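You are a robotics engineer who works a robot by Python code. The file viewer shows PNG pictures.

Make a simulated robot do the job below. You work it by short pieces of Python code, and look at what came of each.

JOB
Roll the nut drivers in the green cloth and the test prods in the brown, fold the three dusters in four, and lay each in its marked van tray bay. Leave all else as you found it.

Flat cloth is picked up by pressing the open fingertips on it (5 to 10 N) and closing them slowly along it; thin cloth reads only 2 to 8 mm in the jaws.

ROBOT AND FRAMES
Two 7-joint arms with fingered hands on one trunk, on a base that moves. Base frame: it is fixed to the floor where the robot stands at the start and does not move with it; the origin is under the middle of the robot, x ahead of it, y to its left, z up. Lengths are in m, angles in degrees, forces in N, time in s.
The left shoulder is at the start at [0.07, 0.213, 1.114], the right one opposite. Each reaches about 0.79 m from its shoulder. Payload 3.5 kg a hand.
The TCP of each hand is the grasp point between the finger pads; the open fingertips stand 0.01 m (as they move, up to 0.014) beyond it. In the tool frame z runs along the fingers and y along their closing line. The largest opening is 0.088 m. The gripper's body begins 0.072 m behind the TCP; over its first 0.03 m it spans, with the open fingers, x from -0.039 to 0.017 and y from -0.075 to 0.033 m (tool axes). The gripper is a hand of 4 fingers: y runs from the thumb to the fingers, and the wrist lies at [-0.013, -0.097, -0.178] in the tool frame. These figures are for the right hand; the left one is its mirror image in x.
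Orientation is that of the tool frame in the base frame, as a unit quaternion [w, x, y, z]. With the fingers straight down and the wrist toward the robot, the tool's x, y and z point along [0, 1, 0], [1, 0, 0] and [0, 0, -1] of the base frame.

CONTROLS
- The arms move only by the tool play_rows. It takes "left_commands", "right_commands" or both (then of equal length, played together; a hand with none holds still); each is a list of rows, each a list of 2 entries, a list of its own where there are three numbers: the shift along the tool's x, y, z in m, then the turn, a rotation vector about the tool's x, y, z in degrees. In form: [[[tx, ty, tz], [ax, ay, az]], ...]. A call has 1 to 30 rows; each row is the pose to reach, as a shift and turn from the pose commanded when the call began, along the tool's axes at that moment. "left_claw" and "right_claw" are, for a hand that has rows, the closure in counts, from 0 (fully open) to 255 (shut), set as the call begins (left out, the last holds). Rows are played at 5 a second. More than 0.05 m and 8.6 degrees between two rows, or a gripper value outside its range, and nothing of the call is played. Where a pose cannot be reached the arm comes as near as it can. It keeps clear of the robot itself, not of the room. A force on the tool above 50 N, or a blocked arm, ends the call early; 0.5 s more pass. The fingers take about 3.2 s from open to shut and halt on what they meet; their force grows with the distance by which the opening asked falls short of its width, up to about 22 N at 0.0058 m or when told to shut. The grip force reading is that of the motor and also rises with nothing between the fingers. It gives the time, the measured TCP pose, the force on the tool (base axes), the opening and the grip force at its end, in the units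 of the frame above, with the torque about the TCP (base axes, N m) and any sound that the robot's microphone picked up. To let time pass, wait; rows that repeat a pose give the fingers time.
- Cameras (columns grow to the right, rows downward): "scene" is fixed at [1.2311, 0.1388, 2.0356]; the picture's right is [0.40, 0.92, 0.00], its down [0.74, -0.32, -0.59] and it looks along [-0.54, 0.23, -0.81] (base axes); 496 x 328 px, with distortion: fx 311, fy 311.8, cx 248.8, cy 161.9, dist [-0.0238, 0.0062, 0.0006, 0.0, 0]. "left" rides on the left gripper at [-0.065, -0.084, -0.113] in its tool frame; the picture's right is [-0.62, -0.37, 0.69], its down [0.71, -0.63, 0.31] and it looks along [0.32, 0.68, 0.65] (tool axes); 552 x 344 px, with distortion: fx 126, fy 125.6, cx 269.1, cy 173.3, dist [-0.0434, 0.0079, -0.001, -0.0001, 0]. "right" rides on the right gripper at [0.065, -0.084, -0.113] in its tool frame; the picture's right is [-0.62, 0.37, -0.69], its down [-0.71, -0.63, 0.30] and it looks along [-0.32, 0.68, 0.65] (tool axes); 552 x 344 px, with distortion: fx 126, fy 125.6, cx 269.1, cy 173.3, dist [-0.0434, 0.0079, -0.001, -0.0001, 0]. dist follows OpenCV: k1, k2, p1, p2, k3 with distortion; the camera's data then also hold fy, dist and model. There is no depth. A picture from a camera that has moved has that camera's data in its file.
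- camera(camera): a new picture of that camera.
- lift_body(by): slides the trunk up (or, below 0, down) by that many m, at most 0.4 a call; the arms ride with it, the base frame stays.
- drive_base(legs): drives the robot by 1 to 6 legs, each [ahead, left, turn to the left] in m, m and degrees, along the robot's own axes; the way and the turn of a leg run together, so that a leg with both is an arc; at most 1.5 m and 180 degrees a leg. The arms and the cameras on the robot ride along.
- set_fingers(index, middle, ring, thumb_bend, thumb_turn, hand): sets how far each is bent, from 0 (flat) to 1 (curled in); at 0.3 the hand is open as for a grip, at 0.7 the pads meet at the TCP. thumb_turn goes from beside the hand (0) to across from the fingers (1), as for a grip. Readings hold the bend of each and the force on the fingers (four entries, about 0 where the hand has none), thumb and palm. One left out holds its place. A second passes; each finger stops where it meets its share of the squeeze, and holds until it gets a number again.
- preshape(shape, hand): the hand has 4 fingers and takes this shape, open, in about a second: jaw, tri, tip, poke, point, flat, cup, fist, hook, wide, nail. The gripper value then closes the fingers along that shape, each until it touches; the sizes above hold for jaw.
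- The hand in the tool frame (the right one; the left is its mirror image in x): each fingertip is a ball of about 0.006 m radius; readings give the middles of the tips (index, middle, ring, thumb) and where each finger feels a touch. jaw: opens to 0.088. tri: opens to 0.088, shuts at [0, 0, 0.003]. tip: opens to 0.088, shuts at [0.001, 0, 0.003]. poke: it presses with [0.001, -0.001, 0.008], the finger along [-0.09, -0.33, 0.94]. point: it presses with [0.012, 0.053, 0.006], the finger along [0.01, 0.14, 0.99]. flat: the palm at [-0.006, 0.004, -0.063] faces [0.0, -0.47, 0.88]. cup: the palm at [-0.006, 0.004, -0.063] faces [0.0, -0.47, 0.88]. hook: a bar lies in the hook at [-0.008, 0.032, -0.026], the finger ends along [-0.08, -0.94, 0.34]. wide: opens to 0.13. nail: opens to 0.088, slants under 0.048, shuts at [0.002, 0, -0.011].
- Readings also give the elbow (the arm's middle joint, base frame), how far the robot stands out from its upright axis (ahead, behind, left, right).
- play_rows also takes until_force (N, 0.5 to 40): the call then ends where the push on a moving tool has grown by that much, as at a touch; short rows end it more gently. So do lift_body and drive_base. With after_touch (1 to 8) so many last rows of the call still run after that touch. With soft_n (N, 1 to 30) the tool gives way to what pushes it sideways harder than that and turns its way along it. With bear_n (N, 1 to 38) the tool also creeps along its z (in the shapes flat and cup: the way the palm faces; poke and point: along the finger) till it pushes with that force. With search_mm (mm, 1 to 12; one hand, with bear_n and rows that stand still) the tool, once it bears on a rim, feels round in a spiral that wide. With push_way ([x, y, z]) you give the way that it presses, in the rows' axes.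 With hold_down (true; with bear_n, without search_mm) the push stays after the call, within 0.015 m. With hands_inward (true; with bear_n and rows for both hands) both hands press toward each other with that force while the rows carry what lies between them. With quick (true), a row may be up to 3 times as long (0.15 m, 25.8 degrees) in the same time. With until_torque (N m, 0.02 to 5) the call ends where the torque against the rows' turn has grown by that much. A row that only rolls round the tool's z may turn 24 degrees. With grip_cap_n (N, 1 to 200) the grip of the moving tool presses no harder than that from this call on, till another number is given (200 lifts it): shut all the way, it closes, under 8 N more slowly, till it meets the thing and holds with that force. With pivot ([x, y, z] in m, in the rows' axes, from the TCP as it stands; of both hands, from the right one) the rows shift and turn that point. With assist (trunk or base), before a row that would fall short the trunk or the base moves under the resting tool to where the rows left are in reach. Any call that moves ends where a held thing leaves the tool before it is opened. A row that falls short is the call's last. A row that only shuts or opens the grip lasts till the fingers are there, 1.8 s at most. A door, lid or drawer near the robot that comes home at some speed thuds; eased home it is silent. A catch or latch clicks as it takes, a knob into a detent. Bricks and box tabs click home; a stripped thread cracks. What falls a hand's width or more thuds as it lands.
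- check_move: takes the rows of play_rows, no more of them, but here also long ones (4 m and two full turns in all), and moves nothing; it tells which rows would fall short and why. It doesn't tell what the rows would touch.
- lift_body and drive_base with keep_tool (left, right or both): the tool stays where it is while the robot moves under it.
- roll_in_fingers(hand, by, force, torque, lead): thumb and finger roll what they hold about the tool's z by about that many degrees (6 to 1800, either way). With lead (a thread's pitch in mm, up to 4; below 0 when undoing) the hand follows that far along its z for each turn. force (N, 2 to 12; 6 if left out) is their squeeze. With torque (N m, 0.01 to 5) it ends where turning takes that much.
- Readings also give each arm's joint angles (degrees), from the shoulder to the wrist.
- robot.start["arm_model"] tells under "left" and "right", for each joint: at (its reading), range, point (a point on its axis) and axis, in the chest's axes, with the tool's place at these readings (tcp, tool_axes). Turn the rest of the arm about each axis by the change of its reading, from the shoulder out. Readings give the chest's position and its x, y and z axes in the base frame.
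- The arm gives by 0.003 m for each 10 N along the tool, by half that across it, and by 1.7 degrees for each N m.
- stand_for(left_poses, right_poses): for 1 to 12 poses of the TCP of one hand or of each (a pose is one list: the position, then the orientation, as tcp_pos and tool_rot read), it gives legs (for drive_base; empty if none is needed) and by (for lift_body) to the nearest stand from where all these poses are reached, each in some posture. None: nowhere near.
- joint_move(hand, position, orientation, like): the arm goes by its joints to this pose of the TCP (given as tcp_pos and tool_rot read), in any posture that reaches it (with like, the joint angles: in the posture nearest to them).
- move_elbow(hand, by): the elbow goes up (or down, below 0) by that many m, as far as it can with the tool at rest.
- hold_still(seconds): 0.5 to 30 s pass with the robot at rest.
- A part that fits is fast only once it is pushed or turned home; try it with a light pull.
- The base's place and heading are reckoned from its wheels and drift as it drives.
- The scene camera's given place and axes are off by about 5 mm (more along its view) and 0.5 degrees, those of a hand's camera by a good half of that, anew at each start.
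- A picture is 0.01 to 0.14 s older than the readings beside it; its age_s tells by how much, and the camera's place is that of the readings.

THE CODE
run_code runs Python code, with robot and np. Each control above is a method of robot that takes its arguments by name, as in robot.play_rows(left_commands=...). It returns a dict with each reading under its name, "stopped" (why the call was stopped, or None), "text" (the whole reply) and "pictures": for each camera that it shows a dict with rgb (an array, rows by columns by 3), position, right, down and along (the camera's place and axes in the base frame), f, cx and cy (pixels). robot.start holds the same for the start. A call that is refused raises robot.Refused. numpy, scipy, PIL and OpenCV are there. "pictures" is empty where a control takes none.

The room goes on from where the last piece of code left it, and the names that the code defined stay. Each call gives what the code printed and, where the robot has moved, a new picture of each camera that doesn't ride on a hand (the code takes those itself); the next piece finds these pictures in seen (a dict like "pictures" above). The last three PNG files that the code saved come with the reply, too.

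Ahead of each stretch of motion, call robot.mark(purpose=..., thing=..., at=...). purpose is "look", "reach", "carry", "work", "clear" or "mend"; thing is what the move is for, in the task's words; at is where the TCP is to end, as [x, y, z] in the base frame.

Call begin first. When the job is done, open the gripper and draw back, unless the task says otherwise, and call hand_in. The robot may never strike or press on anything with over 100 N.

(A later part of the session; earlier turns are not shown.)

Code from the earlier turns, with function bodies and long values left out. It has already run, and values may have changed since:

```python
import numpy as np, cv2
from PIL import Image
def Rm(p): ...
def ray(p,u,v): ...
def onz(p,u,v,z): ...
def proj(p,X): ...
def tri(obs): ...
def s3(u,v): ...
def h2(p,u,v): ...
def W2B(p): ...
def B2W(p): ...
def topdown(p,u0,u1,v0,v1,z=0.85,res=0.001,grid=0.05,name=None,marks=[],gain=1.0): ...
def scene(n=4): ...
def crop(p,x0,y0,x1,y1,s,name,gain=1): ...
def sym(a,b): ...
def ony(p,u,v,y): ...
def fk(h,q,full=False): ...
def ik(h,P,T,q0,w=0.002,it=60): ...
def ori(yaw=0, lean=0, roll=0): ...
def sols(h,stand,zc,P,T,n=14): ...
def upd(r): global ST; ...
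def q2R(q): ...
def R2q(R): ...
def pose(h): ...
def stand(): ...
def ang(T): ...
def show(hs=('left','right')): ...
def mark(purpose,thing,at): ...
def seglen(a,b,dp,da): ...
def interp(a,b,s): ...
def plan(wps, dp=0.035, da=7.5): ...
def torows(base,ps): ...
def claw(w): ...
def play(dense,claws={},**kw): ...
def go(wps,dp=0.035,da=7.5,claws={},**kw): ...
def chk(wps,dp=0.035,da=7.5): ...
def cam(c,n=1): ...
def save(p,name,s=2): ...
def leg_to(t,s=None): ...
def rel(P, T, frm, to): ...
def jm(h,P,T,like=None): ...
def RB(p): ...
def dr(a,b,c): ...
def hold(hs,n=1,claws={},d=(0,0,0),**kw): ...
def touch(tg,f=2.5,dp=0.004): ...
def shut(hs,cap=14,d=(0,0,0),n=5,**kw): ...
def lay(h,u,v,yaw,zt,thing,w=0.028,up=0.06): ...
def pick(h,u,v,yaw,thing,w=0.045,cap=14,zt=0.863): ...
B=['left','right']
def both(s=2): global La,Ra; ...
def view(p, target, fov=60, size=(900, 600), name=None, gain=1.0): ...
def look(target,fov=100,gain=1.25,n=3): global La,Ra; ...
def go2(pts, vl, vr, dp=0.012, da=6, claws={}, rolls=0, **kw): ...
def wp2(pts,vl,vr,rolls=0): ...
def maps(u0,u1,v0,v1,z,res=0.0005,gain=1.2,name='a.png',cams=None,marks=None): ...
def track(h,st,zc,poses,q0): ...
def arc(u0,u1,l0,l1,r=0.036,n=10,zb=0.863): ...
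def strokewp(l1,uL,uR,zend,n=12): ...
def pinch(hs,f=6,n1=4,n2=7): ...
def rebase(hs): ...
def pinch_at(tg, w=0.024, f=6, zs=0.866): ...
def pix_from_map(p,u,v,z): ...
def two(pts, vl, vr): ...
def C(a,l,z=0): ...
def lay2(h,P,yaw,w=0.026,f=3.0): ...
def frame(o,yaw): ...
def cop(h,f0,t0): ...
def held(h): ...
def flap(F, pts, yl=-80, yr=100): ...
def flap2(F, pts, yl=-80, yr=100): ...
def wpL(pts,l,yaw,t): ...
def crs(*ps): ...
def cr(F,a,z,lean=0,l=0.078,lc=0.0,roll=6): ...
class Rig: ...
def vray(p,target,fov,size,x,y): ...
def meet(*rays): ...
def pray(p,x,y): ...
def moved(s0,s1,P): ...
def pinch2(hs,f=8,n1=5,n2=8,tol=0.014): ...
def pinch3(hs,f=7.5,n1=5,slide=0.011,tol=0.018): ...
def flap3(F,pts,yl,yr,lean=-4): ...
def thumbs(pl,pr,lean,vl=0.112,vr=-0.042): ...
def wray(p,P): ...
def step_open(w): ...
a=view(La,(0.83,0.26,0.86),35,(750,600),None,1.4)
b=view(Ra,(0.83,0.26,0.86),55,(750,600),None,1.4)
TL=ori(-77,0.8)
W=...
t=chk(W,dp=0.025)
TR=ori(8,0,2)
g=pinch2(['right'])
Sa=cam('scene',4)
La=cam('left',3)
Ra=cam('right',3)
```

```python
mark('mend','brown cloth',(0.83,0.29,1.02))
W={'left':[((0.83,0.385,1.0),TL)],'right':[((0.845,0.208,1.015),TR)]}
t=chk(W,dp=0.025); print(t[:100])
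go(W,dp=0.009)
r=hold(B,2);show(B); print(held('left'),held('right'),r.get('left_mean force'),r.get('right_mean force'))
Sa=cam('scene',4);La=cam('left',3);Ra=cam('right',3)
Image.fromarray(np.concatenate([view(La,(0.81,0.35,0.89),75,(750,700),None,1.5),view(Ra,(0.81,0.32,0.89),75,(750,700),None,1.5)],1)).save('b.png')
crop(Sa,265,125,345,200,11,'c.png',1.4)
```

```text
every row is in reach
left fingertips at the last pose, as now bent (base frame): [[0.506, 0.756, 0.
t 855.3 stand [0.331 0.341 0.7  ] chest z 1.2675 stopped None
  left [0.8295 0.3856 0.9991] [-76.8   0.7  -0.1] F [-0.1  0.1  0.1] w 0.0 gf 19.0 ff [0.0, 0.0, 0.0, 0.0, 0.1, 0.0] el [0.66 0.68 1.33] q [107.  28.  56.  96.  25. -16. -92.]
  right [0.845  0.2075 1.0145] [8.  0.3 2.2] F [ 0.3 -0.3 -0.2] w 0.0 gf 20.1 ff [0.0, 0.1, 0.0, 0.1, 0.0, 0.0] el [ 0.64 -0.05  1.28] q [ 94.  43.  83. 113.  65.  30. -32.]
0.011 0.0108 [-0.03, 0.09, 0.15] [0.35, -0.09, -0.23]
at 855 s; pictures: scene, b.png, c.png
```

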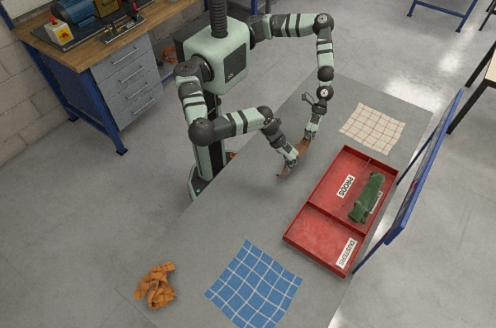

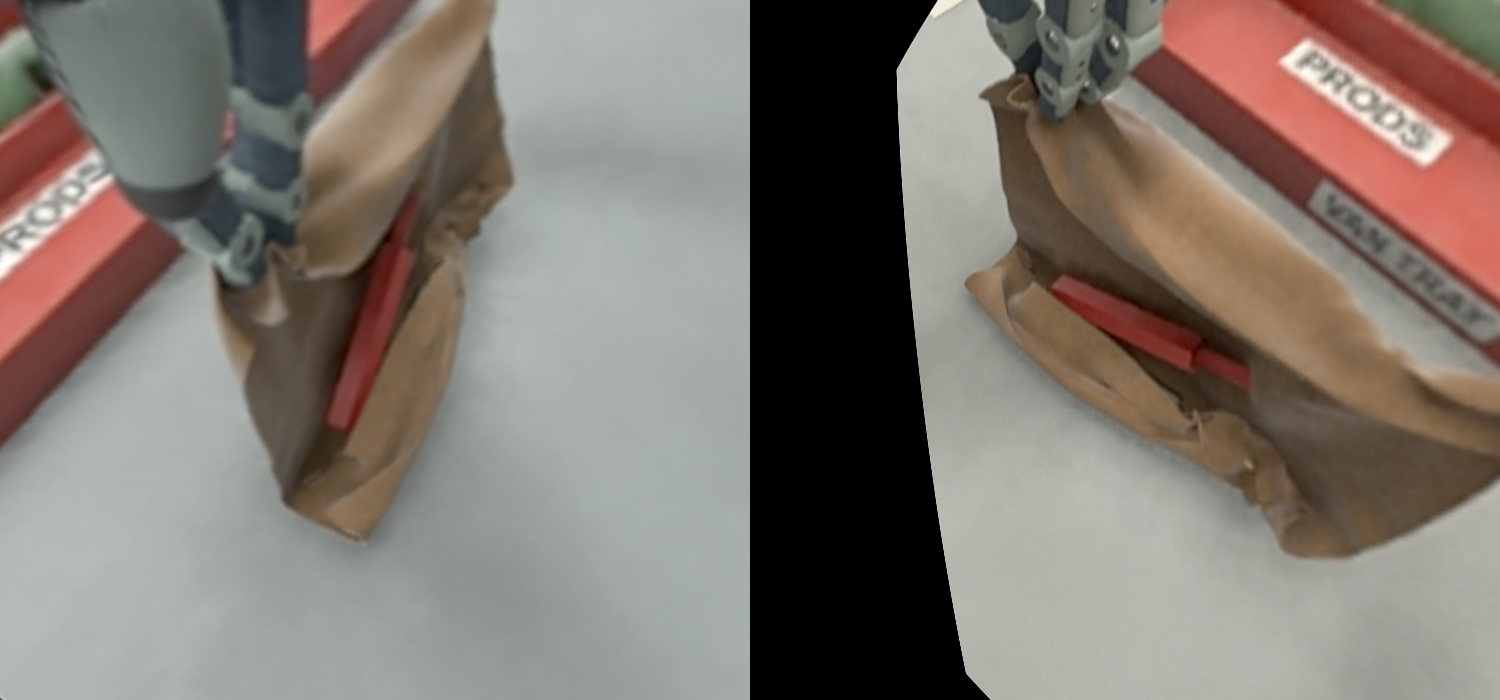

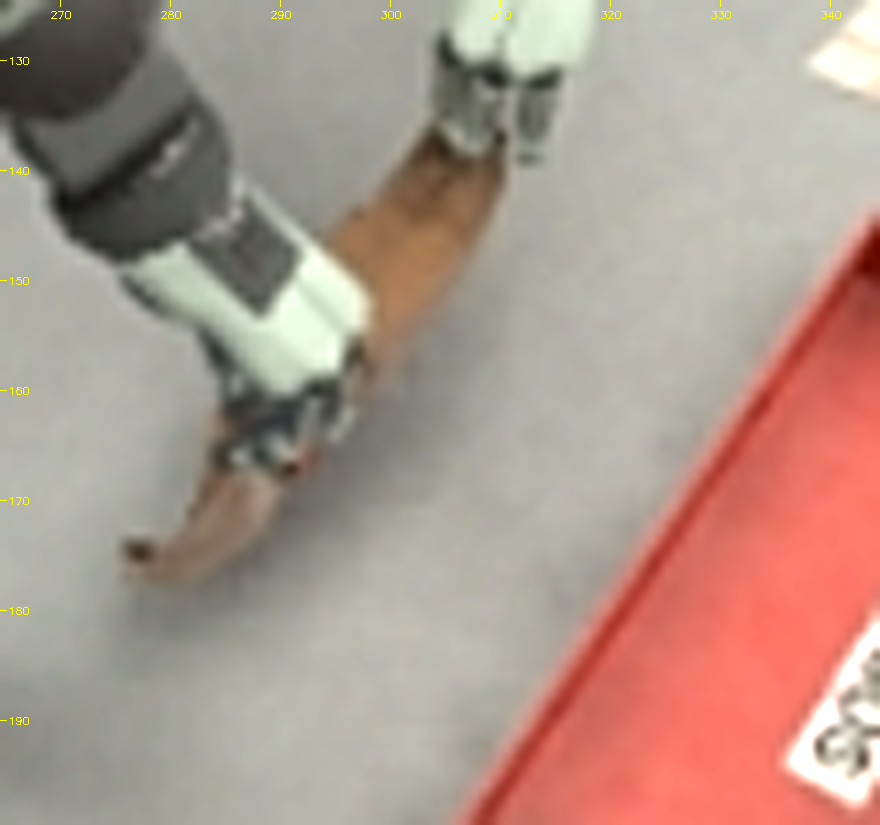

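```python
mark('mend','brown cloth',(0.82,0.26,1.06))
TL=ori(-77,-4);TR=ori(8,-3,2)
W={'left':[((0.815,0.35,1.04),TL)],'right':[((0.83,0.173,1.055),TR)]}
t=chk(W,dp=0.025); print(t[:100])
go(W,dp=0.009)
r=hold(B,2);show(B); print(held('left'),held('right'),r.get('left_mean force'),r.get('right_mean force'))
Sa=cam('scene',4);La=cam('left',3);Ra=cam('right',3)
Image.fromarray(np.concatenate([view(La,(0.79,0.32,0.89),65,(750,700),None,1.5),view(Ra,(0.79,0.29,0.89),65,(750,700),None,1.5)],1)).save('b.png')
crop(Sa,255,125,335,200,11,'c.png',1.4)
```

```text
every row is in reach
left fingertips at the last pose, as now bent (base frame): [[0.513, 0.717, 1.
t 858.2 stand [0.331 0.341 0.7  ] chest z 1.2675 stopped None
  left [0.8148 0.3499 1.0402] [-76.7  -3.8   0.2] F [ 0.1 -0.2 -0.1] w 0.0 gf 20.0 ff [0.0, 0.1, 0.1, 0.0, 0.0, 0.0] el [0.66 0.68 1.35] q [110.  28.  59. 101.  24. -14. -86.]
  right [0.8293 0.1734 1.0552] [ 7.7 -2.8  2.1] F [ 0.2 -0.4  0. ] w 0.0 gf 19.7 ff [0.1, 0.0, 0.0, 0.1, 0.1, 0.0] el [ 0.61 -0.08  1.3 ] q [ 99.  52.  85. 122.  68.  29. -30.]
0.011 0.009 [0.11, 0.0, -0.06] [0.42, -0.15, -0.1]
at 858 s; pictures: scene, b.png, c.png
```

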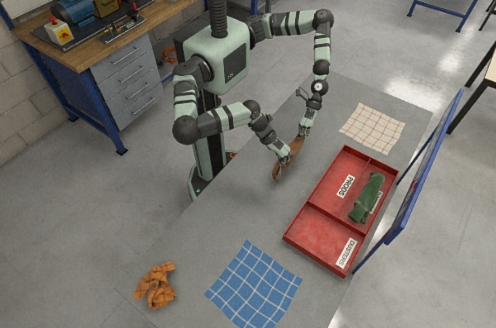

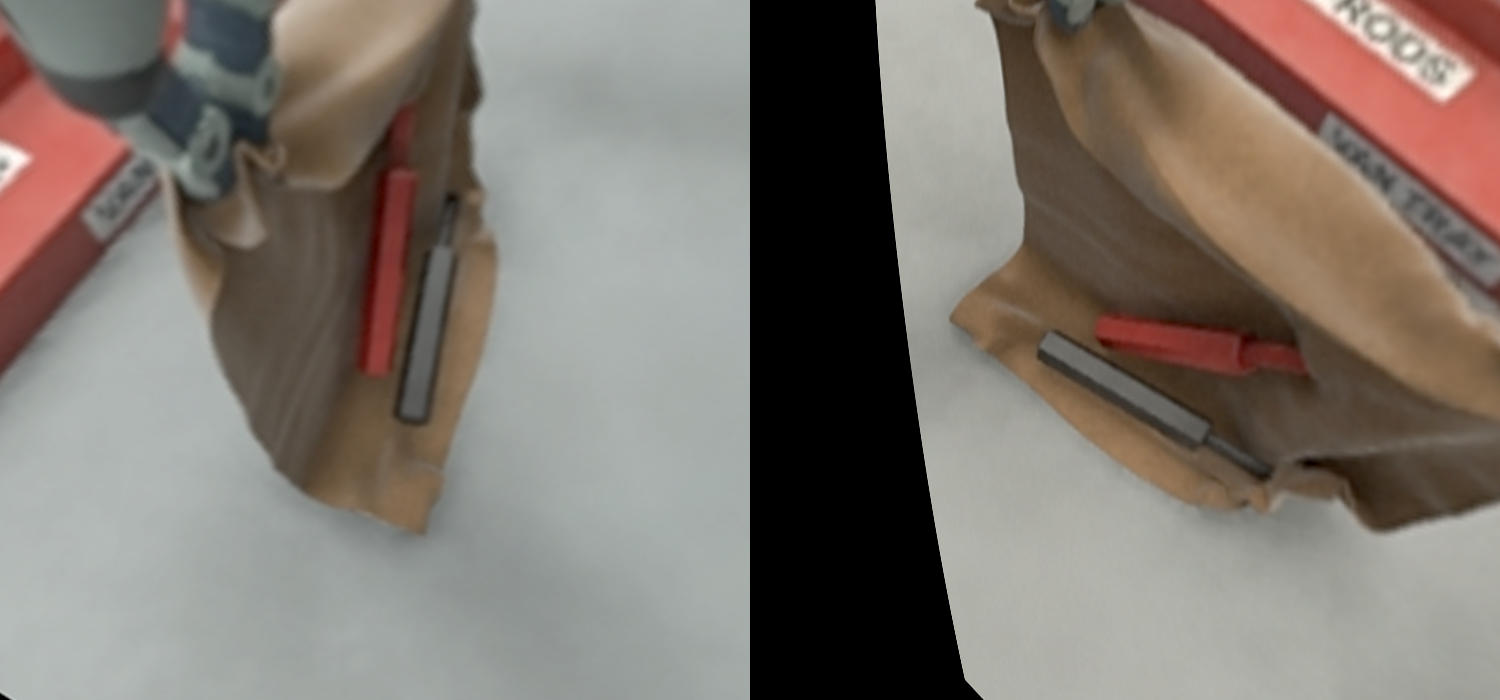

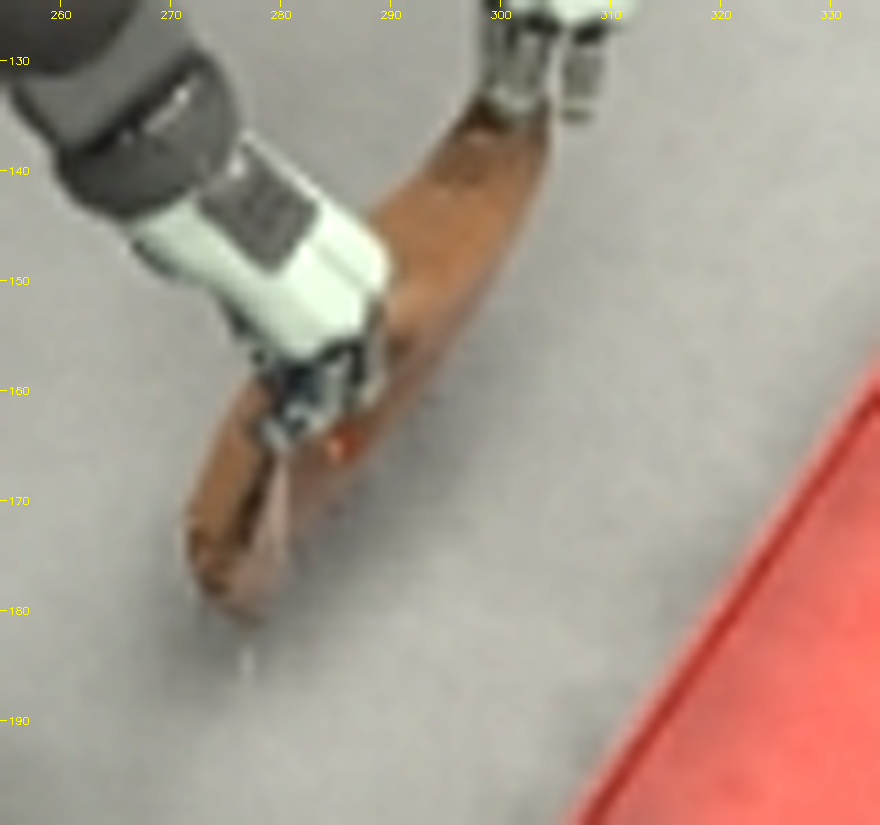

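```python
mark('mend','brown cloth',(0.80,0.21,1.11))
TL=ori(-75,-15);TR=ori(8,-12,2)
W={'left':[((0.79,0.305,1.10),TL)],'right':[((0.80,0.128,1.11),TR)]}
t=chk(W,dp=0.025); print(t[:300])
if t.startswith('every'):
    go(W,dp=0.01)
r=hold(B,2);show(B); print(held('left'),held('right'),r.get('left_mean force'),r.get('right_mean force'),[k for k in r if 'sound' in k],r['text'][-300:])
Sa=cam('scene',4);La=cam('left',3);Ra=cam('right',3)
Image.fromarray(np.concatenate([view(La,(0.77,0.29,0.90),65,(750,700),None,1.5),view(Ra,(0.77,0.26,0.90),65,(750,700),None,1.5)],1)).save('b.png')
crop(Sa,240,125,320,200,11,'c.png',1.4)
```

```text
every row is in reach
left fingertips at the last pose, as now bent (base frame): [[0.515, 0.666, 1.097], [0.523, 0.674, 1.097], [0.531, 0.689, 1.1], [0.51, 0.676, 1.094]]
right fingertips at the last pose, as now bent (base frame): [[0.617, 0.533, 1.108], [0.625, 0.522, 1.107], [0.631, 0.507, 1.11]
t 861.6 stand [0.331 0.341 0.7  ] chest z 1.2667 stopped None
  left [0.7903 0.3049 1.1004] [-75.4 -15.2  -0.2] F [ 0.  -0.1  0. ] w 0.0 gf 19.6 ff [0.0, 0.0, 0.0, 0.0, 0.0, 0.1] el [0.65 0.69 1.35] q [111.  32.  66. 110.  20.  -7. -80.]
  right [0.8    0.1279 1.1109] [  8.2 -12.4   1.9] F [ 0.1 -0.3 -0.6] w 0.0 gf 20.0 ff [0.0, 0.0, 0.0, 0.0, 0.1, 0.1] el [ 0.54 -0.13  1.3 ] q [106.  68.  88. 136.  67.  29. -33.]
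0.011 0.009 [0.06, -0.01, 0.03] [0.23, -0.31, -0.63] [] w a turn about the tool's z of: [230.0, -120.0]
trunk travel left (down, up): [-0.83, 0.01]
robot x, y, heading: [0.1054, 0.4636, 32.0]
stands out: [0.5, 0.26, 0.41, 0.54]
chest position: [0.1076, 0.4642, 1.2667]
chest axes: [[0.8485, 0.5292, -0.0031], [-0.5292, 0.8485, 0.0007], [0.003, 0.001, 1.0]]
at 864 s; pictures: scene, b.png, c.png
```

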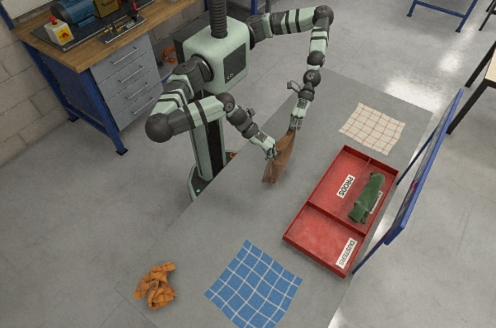

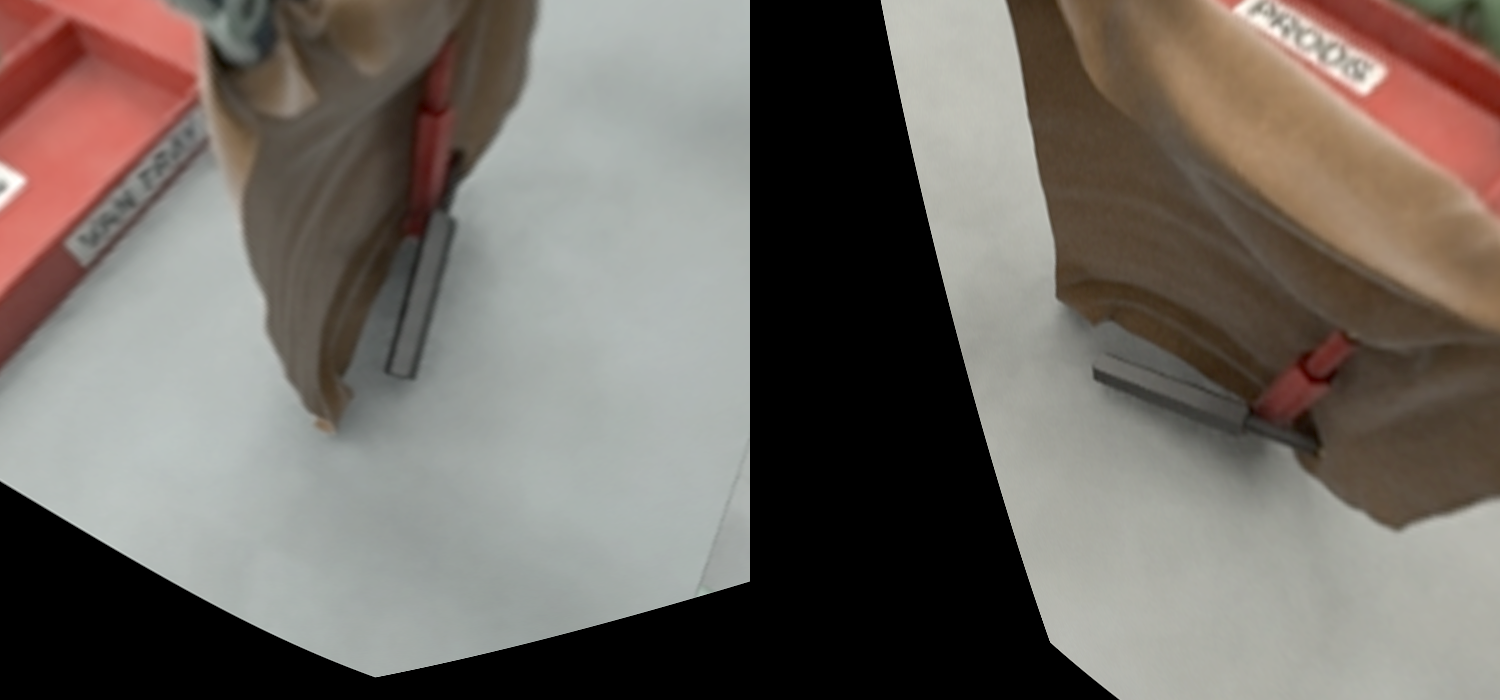

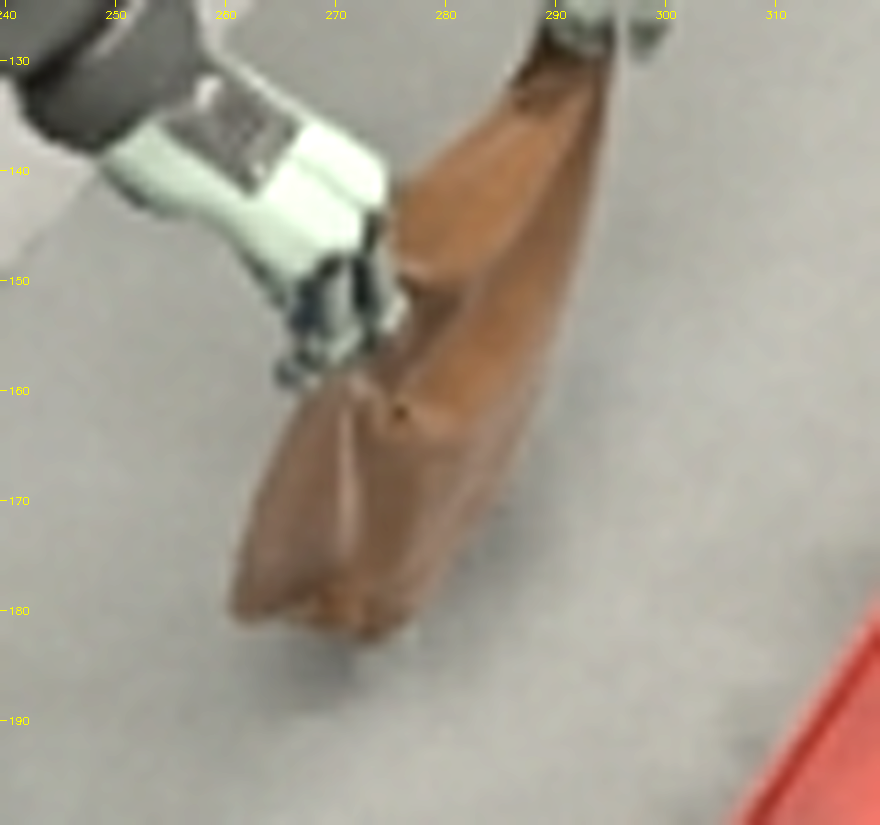

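```python
La=cam('left',6);Ra=cam('right',6)
def m2(pl,pr): return meet(vray(La,(0.77,0.29,0.90),65,(750,700),*pl),vray(Ra,(0.77,0.26,0.90),65,(750,700),*pr))
print('red end',m2((412,236),(518,412)));print('red shoulder',m2((435,112),(568,368)));print('red hole',m2((447,42),(595,338)))
print('blk end',m2((400,376),(347,368)));print('blk sh',m2((443,215),(494,412)));print('blk hole',m2((460,155),(568,446)))
print('corner L',m2((330,432),(306,296)))
a=view(La,(0.79,0.22,0.92),45,(750,800),None,1.8); b=view(Ra,(0.79,0.22,0.92),60,(750,800),None,1.8)
Image.fromarray(np.concatenate([a,b],1)).save('b.png')
Sa=cam('scene',12); crop(Sa,250,135,300,190,16,'c.png',1.6)
```

```text
red end (array([0.8147, 0.1827, 0.8462]), [0.0051, 0.0051])
red shoulder (array([0.8086, 0.1775, 0.9549]), [0.0024, 0.0024])
red hole (array([0.8059, 0.1773, 0.9971]), [0.0012, 0.0012])
blk end (array([0.7609, 0.2777, 0.8502]), [0.0013, 0.0013])
blk sh (array([0.7893, 0.1904, 0.8952]), [0.003, 0.003])
blk hole (array([0.801 , 0.1512, 0.903 ]), [0.0025, 0.0025])
corner L (array([0.7748, 0.3317, 0.8562]), [0.0012, 0.0012])
at 864 s; pictures: b.png, c.png
```

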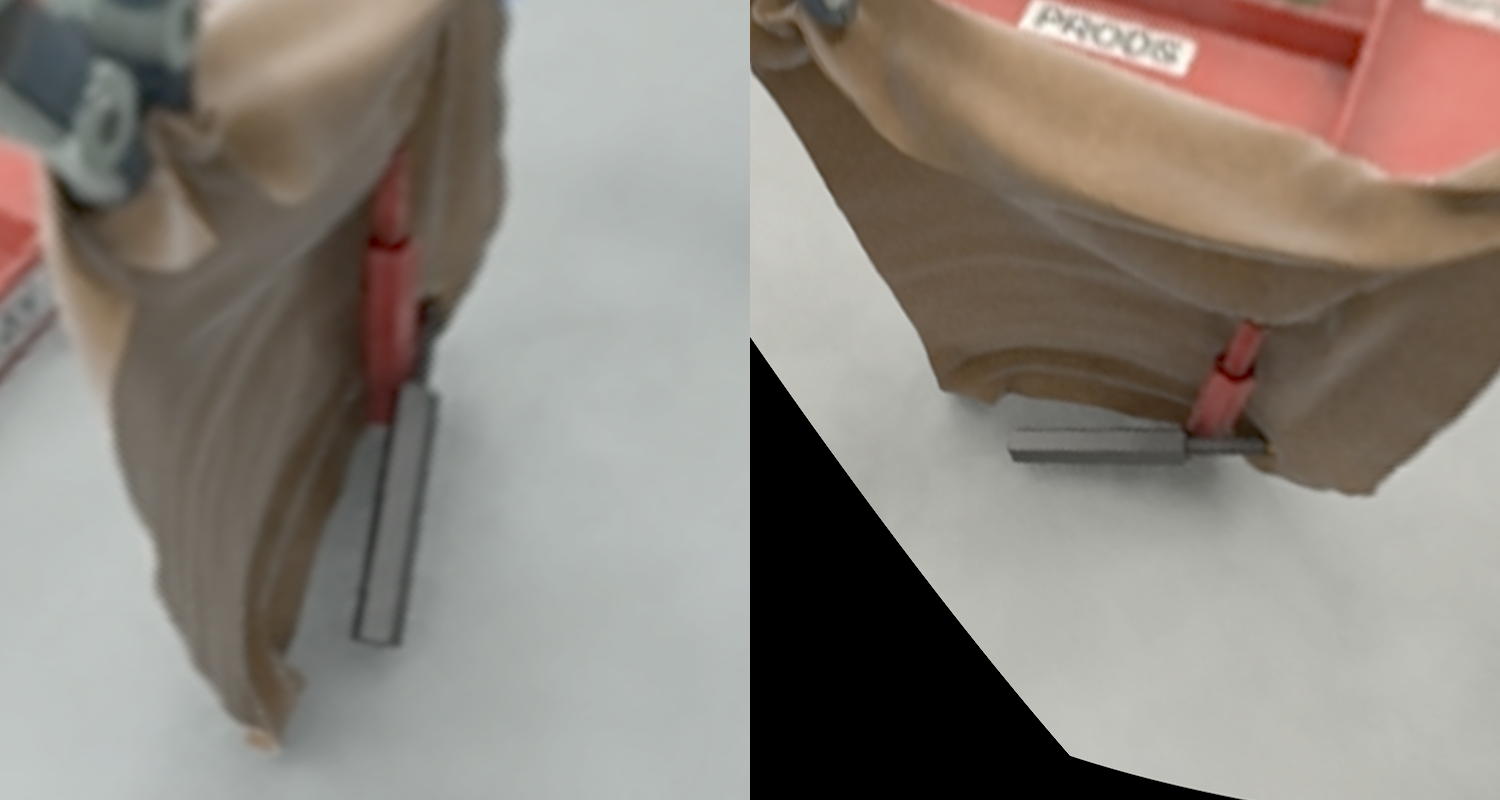

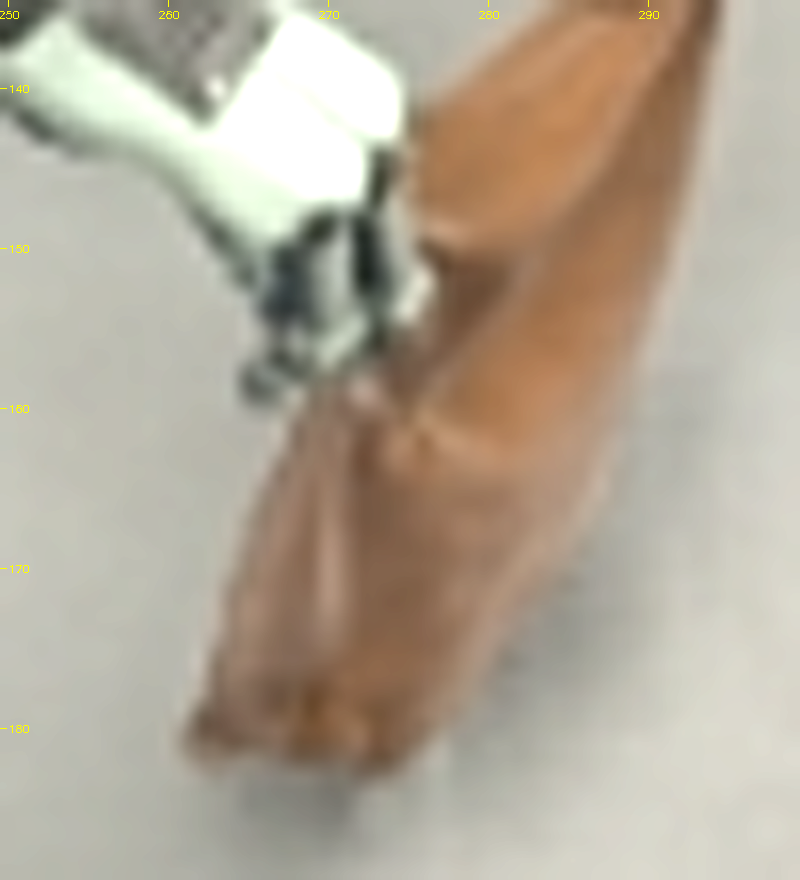

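```python
mark('mend','brown cloth',(0.78,0.07,1.10))
TL=ori(-75,-12);TR=ori(8,-10,2)
W={'left':[((0.785,0.255,1.095),TL),((0.782,0.205,1.07),TL),((0.78,0.16,1.075),TL)],'right':[((0.795,0.078,1.105),TR),((0.792,0.028,1.08),TR),((0.79,-0.017,1.085),TR)]}
t=chk(W,dp=0.025); print(t[:300])
if t.startswith('every'):
    r=go(W,dp=0.012); print(r['text'][:200], [ (k,r[k]) for k in r if 'ound' in k])
r=hold(B,2);show(B); print(held('left'),held('right'),r.get('left_mean force'),r.get('right_mean force'))
Sa=cam('scene',4);La=cam('left',3);Ra=cam('right',3)
Image.fromarray(np.concatenate([view(La,(0.78,0.14,0.89),75,(750,700),None,1.5),view(Ra,(0.78,0.12,0.89),75,(750,700),None,1.5)],1)).save('b.png')
crop(Sa,220,135,310,215,10,'c.png',1.4)
```

```text
every row is in reach
left fingertips at the last pose, as now bent (base frame): [[0.582, 0.537, 1.072], [0.589, 0.545, 1.072], [0.598, 0.561, 1.075], [0.577, 0.547, 1.07]]
right fingertips at the last pose, as now bent (base frame): [[0.683, 0.404, 1.082], [0.691, 0.392, 1.081], [0.697, 0.378, 1.0
time_s: 868.1
left_tcp_pos: [0.5835, 0.5429, 1.0752]
left_tool_rot: [0.099, 0.914, 0.392, 0.041]
left_ft_force: [-0.1, 0.0, 0.2]
left_ft_torque: [0.02, 0.01, 0.02]
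left_grip_width: 0.0
left_grip_force []
t 868.7 stand [0.331 0.341 0.7  ] chest z 1.2671 stopped None
  left [0.7808 0.1609 1.0753] [-74.9 -12.3  -0.2] F [0.1 0.  0.1] w 0.0 gf 19.4 ff [0.0, 0.0, 0.1, 0.0, 0.1, 0.0] el [0.68 0.55 1.34] q [106.   4.  70.  93.  22.  -1. -70.]
  right [ 0.7895 -0.0171  1.0847] [ 8.1 -9.9  1.6] F [ 0.1 -0.5 -0.2] w 0.0 gf 19.6 ff [0.0, 0.0, 0.0, 0.0, 0.1, 0.0] el [ 0.42 -0.17  1.27] q [104.  93.  84. 124.  53.  13. -70.]
0.011 0.009 [-0.02, -0.11, 0.1] [0.33, -0.35, -0.2]
at 871 s; pictures: scene, b.png, c.png
```

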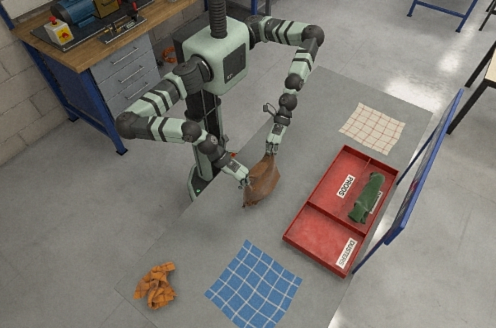

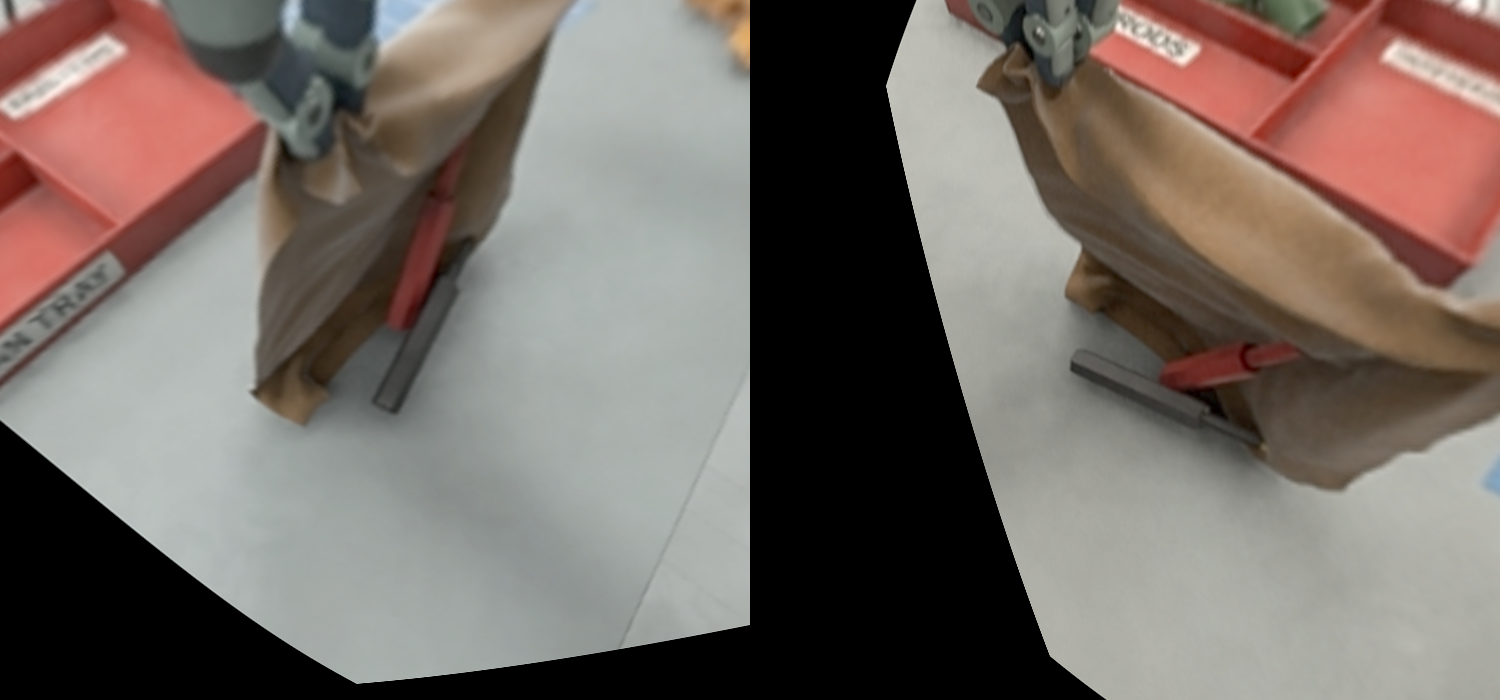

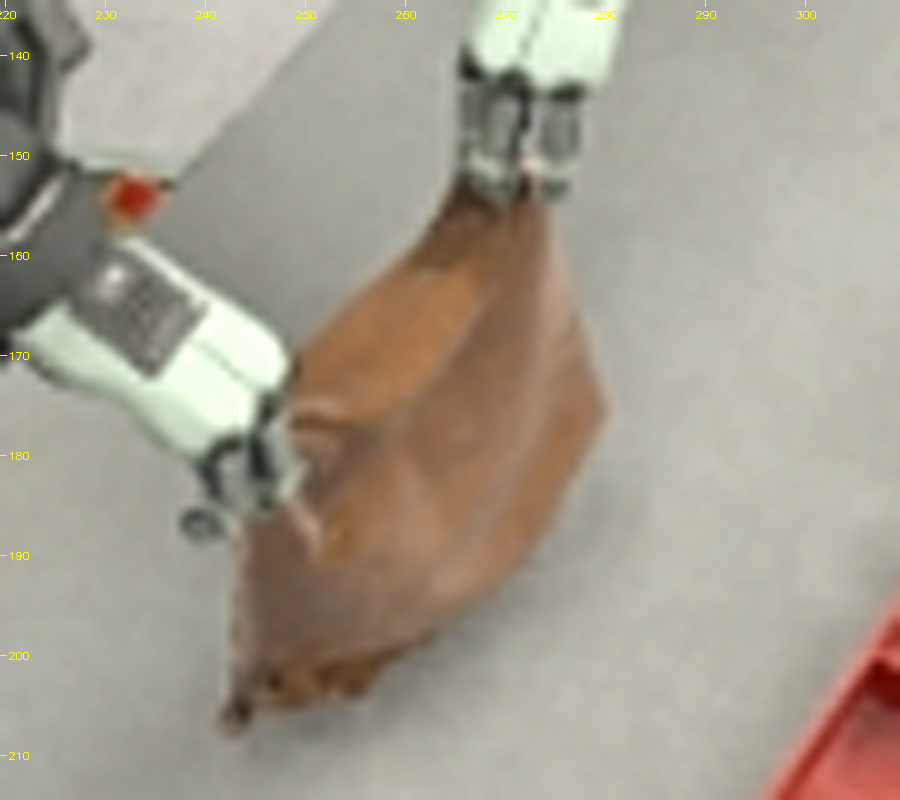

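```python
mark('mend','brown cloth',(0.78,0.10,1.15))
TL=ori(-75,-20);TR=ori(8,-18,2)
W={'left':[((0.78,0.195,1.10),ori(-75,-15)),((0.78,0.205,1.135),TL)],'right':[((0.79,0.018,1.11),ori(8,-13,2)),((0.79,0.028,1.145),TR)]}
t=chk(W,dp=0.025); print(t[:100])
if t.startswith('every'):
    r=go(W,dp=[0.012,0.007]); print([ (k,r[k]) for k in r if 'ound' in k])
r=hold(B,3);show(B); print(held('left'),held('right'),r.get('left_mean force'),r.get('right_mean force'))
Sa=cam('scene',4);La=cam('left',3);Ra=cam('right',3)
Image.fromarray(np.concatenate([view(La,(0.78,0.11,0.92),65,(750,700),None,1.5),view(Ra,(0.78,0.11,0.92),65,(750,700),None,1.5)],1)).save('b.png')
crop(Sa,220,135,310,215,10,'c.png',1.4)
```

```text
every row is in reach
left fingertips at the last pose, as now bent (base frame): [[0.559, 0.574, 1.
[]
t 874.5 stand [0.331 0.341 0.7  ] chest z 1.2666 stopped None
  left [0.7797 0.205  1.1353] [-75.  -19.5   0.3] F [ 0.2 -0.   0. ] w 0.0 gf 20.0 ff [0.0, 0.0, 0.0, 0.1, 0.1, 0.0] el [0.67 0.62 1.36] q [110.  18.  72. 105.  19.  -0. -71.]
  right [0.7904 0.0275 1.145 ] [  7.8 -18.    2.3] F [-0.2 -0.1 -0.9] w 0.0 gf 19.3 ff [0.0, 0.0, 0.1, 0.0, 0.1, 0.1] el [ 0.42 -0.17  1.27] q [110.  92.  89. 134.  57.  17. -58.]
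0.011 0.009 [0.07, -0.01, 0.0] [0.02, -0.07, -0.86]
at 875 s; pictures: scene, b.png, c.png
```

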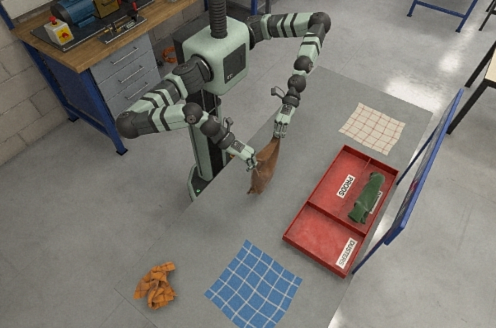

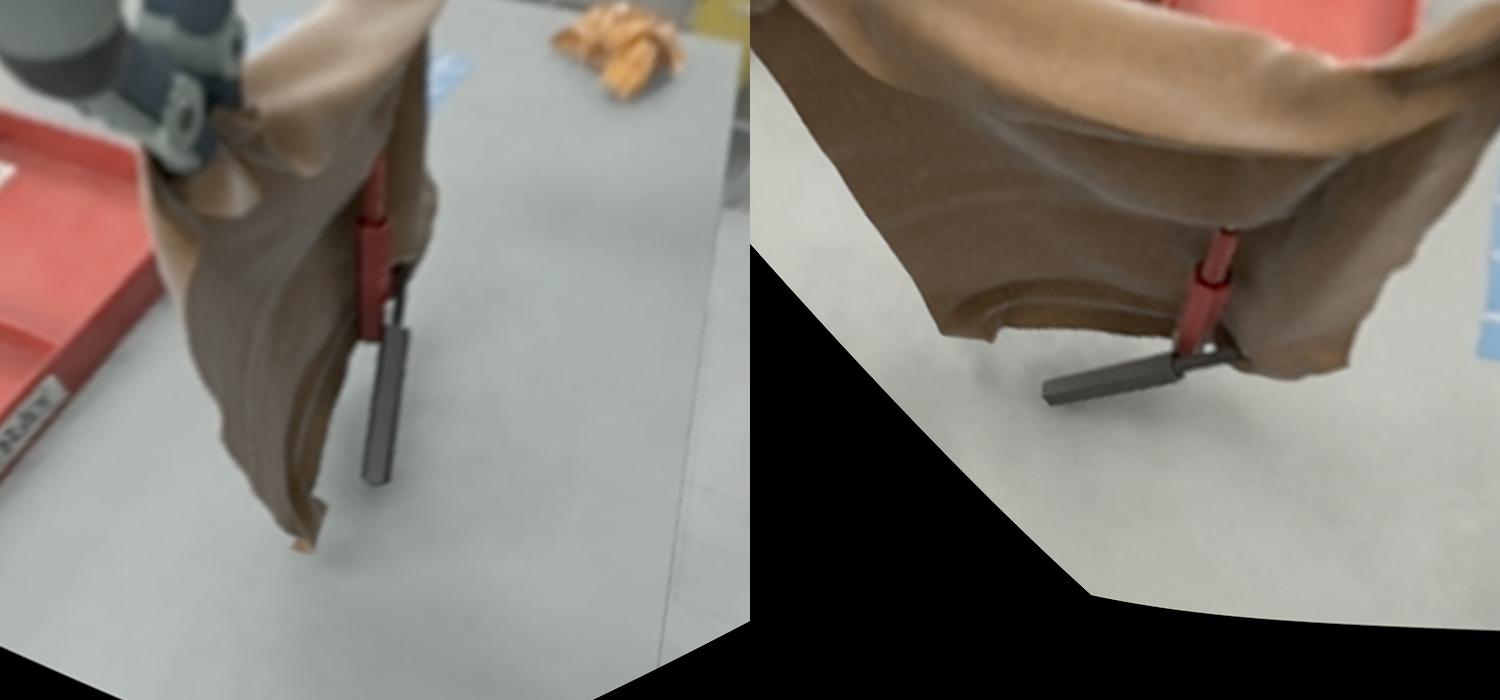

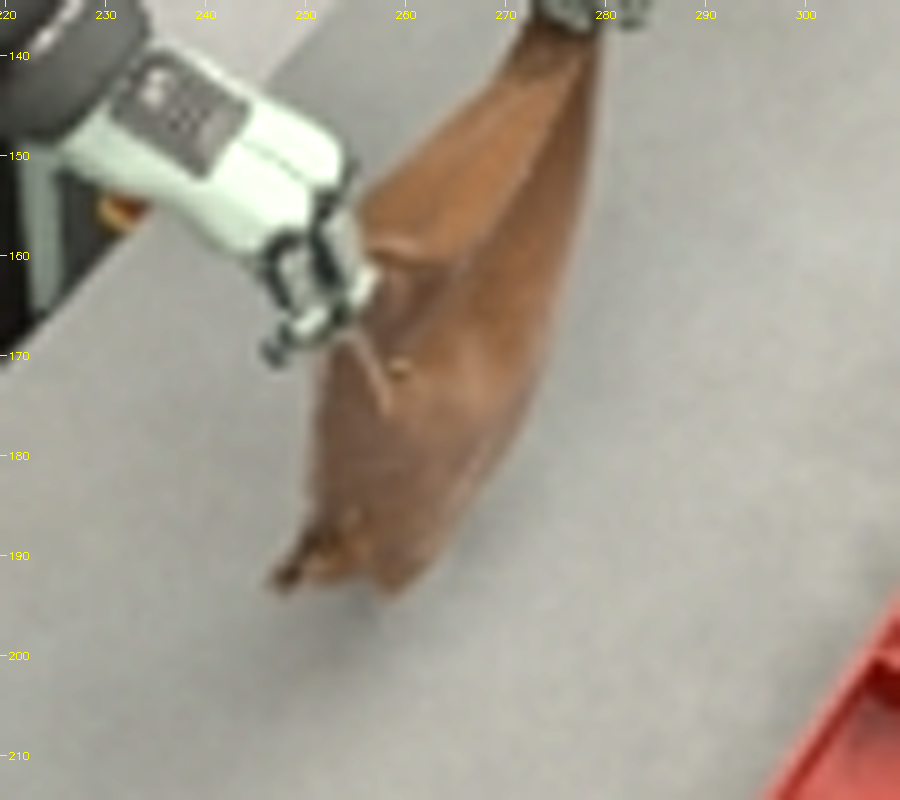

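```python
def sp(pts):
    # (u, v centre, z, yaw left, yaw right, lean)
    return {'left':[((u-0.003,v+0.089,z-0.003),ori(yl,l)) for u,v,z,yl,yr,l in pts],'right':[((u+0.003,v-0.089,z+0.003),ori(yr,l,2)) for u,v,z,yl,yr,l in pts]}
P1=[(0.765,0.15,1.205,-75,25,-26),(0.70,0.19,1.22,-75,45,-26),(0.645,0.225,1.215,-75,60,-26)]
P2=[(0.635,0.27,1.19,-75,60,-24),(0.632,0.315,1.155,-75,58,-20),(0.635,0.345,1.11,-75,55,-15)]
P3=[(0.695,0.35,1.08,-76,45,-12),(0.75,0.35,1.03,-78,32,-8),(0.785,0.35,0.968,-80,20,-4),(0.84,0.35,0.915,-80,10,-2),(0.885,0.35,0.875,-80,5,0)]
print(chk(sp(P1+P2+P3),dp=0.03)[:900])
```

```text
left hand would fall short: row 10, 11, 12, 13, 14, 15, 16 (row 10: joint 4 at its end (1 is at the shoulder); short by 0.028 m and 1.0 degrees; another posture of the arm reaches the last pose; with assist the robot looks for a place from which the rows are in reach)
right hand would fall short: row 10, 11, 12, 13, 14, 15, 16, 17, 18, 19, 20, 21, 22, 23, 24, 25 (row 10: joint 4 at its end (1 is at the shoulder); short by 0.023 m and 1.0 degrees; the last pose is in reach with the trunk moved by -0.3 m; with assist the robot looks for a place from which the rows are in reach)
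left fingertips at the last pose, as now bent (base frame): [[0.524, 0.827, 0.867], [0.532, 0.834, 0.867], [0.542, 0.848, 0.871], [0.52, 0.838, 0.867]]
right fingertips at the last pose, as now bent (base frame): [[0.622, 0.692, 0.874], [0.63, 0.68, 0.874], [0.636, 0.665, 0.877], [0.618, 0.681, 0.876]]
at 875 s; pictures: scene
```

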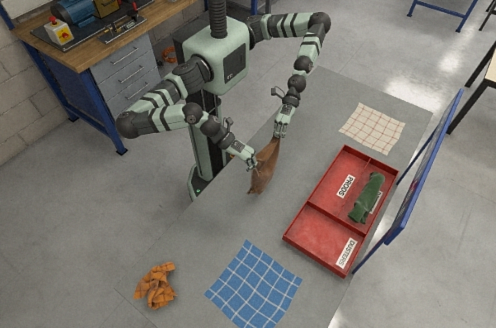

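```python
def sh(P,du): return [(p[0]+du,)+tuple(p[1:]) for p in P]
P1=[(0.765,0.15,1.205,-75,25,-26),(0.715,0.215,1.215,-75,50,-26)]
P2=[(0.635,0.27,1.19,-75,52,-24),(0.632,0.315,1.155,-75,50,-20),(0.635,0.345,1.11,-75,48,-15)]
P3=[(0.695,0.35,1.08,-73,40,-12),(0.75,0.35,1.03,-70,30,-10),(0.785,0.35,0.968,-66,20,-8),(0.84,0.35,0.915,-62,12,-7),(0.885,0.35,0.875,-58,8,-6)]
print(chk(sp(P1+sh(P2+P3,0.07)),dp=0.03)[:700])
```

```text
right hand would fall short: row 11, 12, 13, 14 (row 11: joint 4 at its end (1 is at the shoulder); short by 0.016 m and 1.0 degrees; the last pose is in reach with the trunk moved by -0.2 m; with assist the robot looks for a place from which the rows are in reach)
left fingertips at the last pose, as now bent (base frame): [[0.586, 0.862, 0.867], [0.591, 0.872, 0.867], [0.595, 0.889, 0.87], [0.578, 0.871, 0.866]]
right fingertips at the last pose, as now bent (base frame): [[0.682, 0.728, 0.875], [0.69, 0.717, 0.874], [0.697, 0.702, 0.877], [0.678, 0.717, 0.875]]
at 875 s; pictures: scene
```

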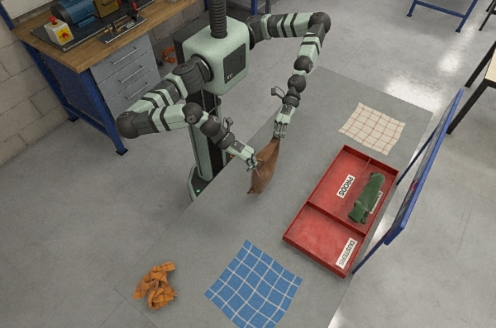

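```python
P1=[(0.765,0.15,1.205,-75,30,-26),(0.715,0.215,1.212,-75,62,-26)]
P2=[(0.635,0.27,1.19,-75,68,-22),(0.632,0.315,1.155,-75,65,-18),(0.635,0.345,1.11,-75,58,-14)]
t=chk(sp(P1+sh(P2+P3,0.075)),dp=0.03); print(t[:400])
if t.startswith('every'):
    mark('mend','brown cloth',(0.635,0.345,1.11))
    go(sp(P1),dp=0.014,da=6)
    upd(robot.drive_base(legs=[[-0.075,0,0]]))
    r=hold(B,3); show(B); print(held('left'),held('right'),r.get('left_mean force'),r.get('right_mean force'))
    Sa=cam('scene',4);La=cam('left',3);Ra=cam('right',3)
    Image.fromarray(np.concatenate([view(La,(0.64,0.18,0.96),55,(750,700),None,1.5),view(Ra,(0.64,0.18,0.96),55,(750,700),None,1.5)],1)).save('b.png')
    crop(Sa,205,100,295,190,10,'c.png',1.4)
```

```text
every row is in reach
left fingertips at the last pose, as now bent (base frame): [[0.59, 0.865, 0.867], [0.595, 0.875, 0.867], [0.599, 0.892, 0.87], [0.582, 0.873, 0.866]]
right fingertips at the last pose, as now bent (base frame): [[0.686, 0.731, 0.875], [0.695, 0.72, 0.874], [0.701, 0.705, 0.877], [0.682, 0.72, 0.875]]
t 880.4 stand [0.253 0.338 1.   ] chest z 1.2681 stopped None
  left [0.6377 0.3039 1.2081] [-74.9 -26.2  -0.2] F [-0.2 -0.1 -0.3] w 0.0 gf 20.3 ff [0.0, 0.0, 0.0, 0.0, 0.0, 0.1] el [0.52 0.74 1.38] q [120.  45.  76. 130.  20.  -2. -68.]
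  right [0.6437 0.1267 1.2155] [ 62.  -26.    2.2] F [-0.2 -0.7 -1.6] w 0.0 gf 20.0 ff [0.0, 0.0, 0.0, 0.0, 0.1, 0.0] el [ 0.35 -0.17  1.28] q [112.  93.  94. 129.  44. -33. -87.]
0.0103 0.009 [0.05, -0.14, 0.07] [0.43, -0.78, -1.75]
at 883 s; pictures: scene, b.png, c.png
```

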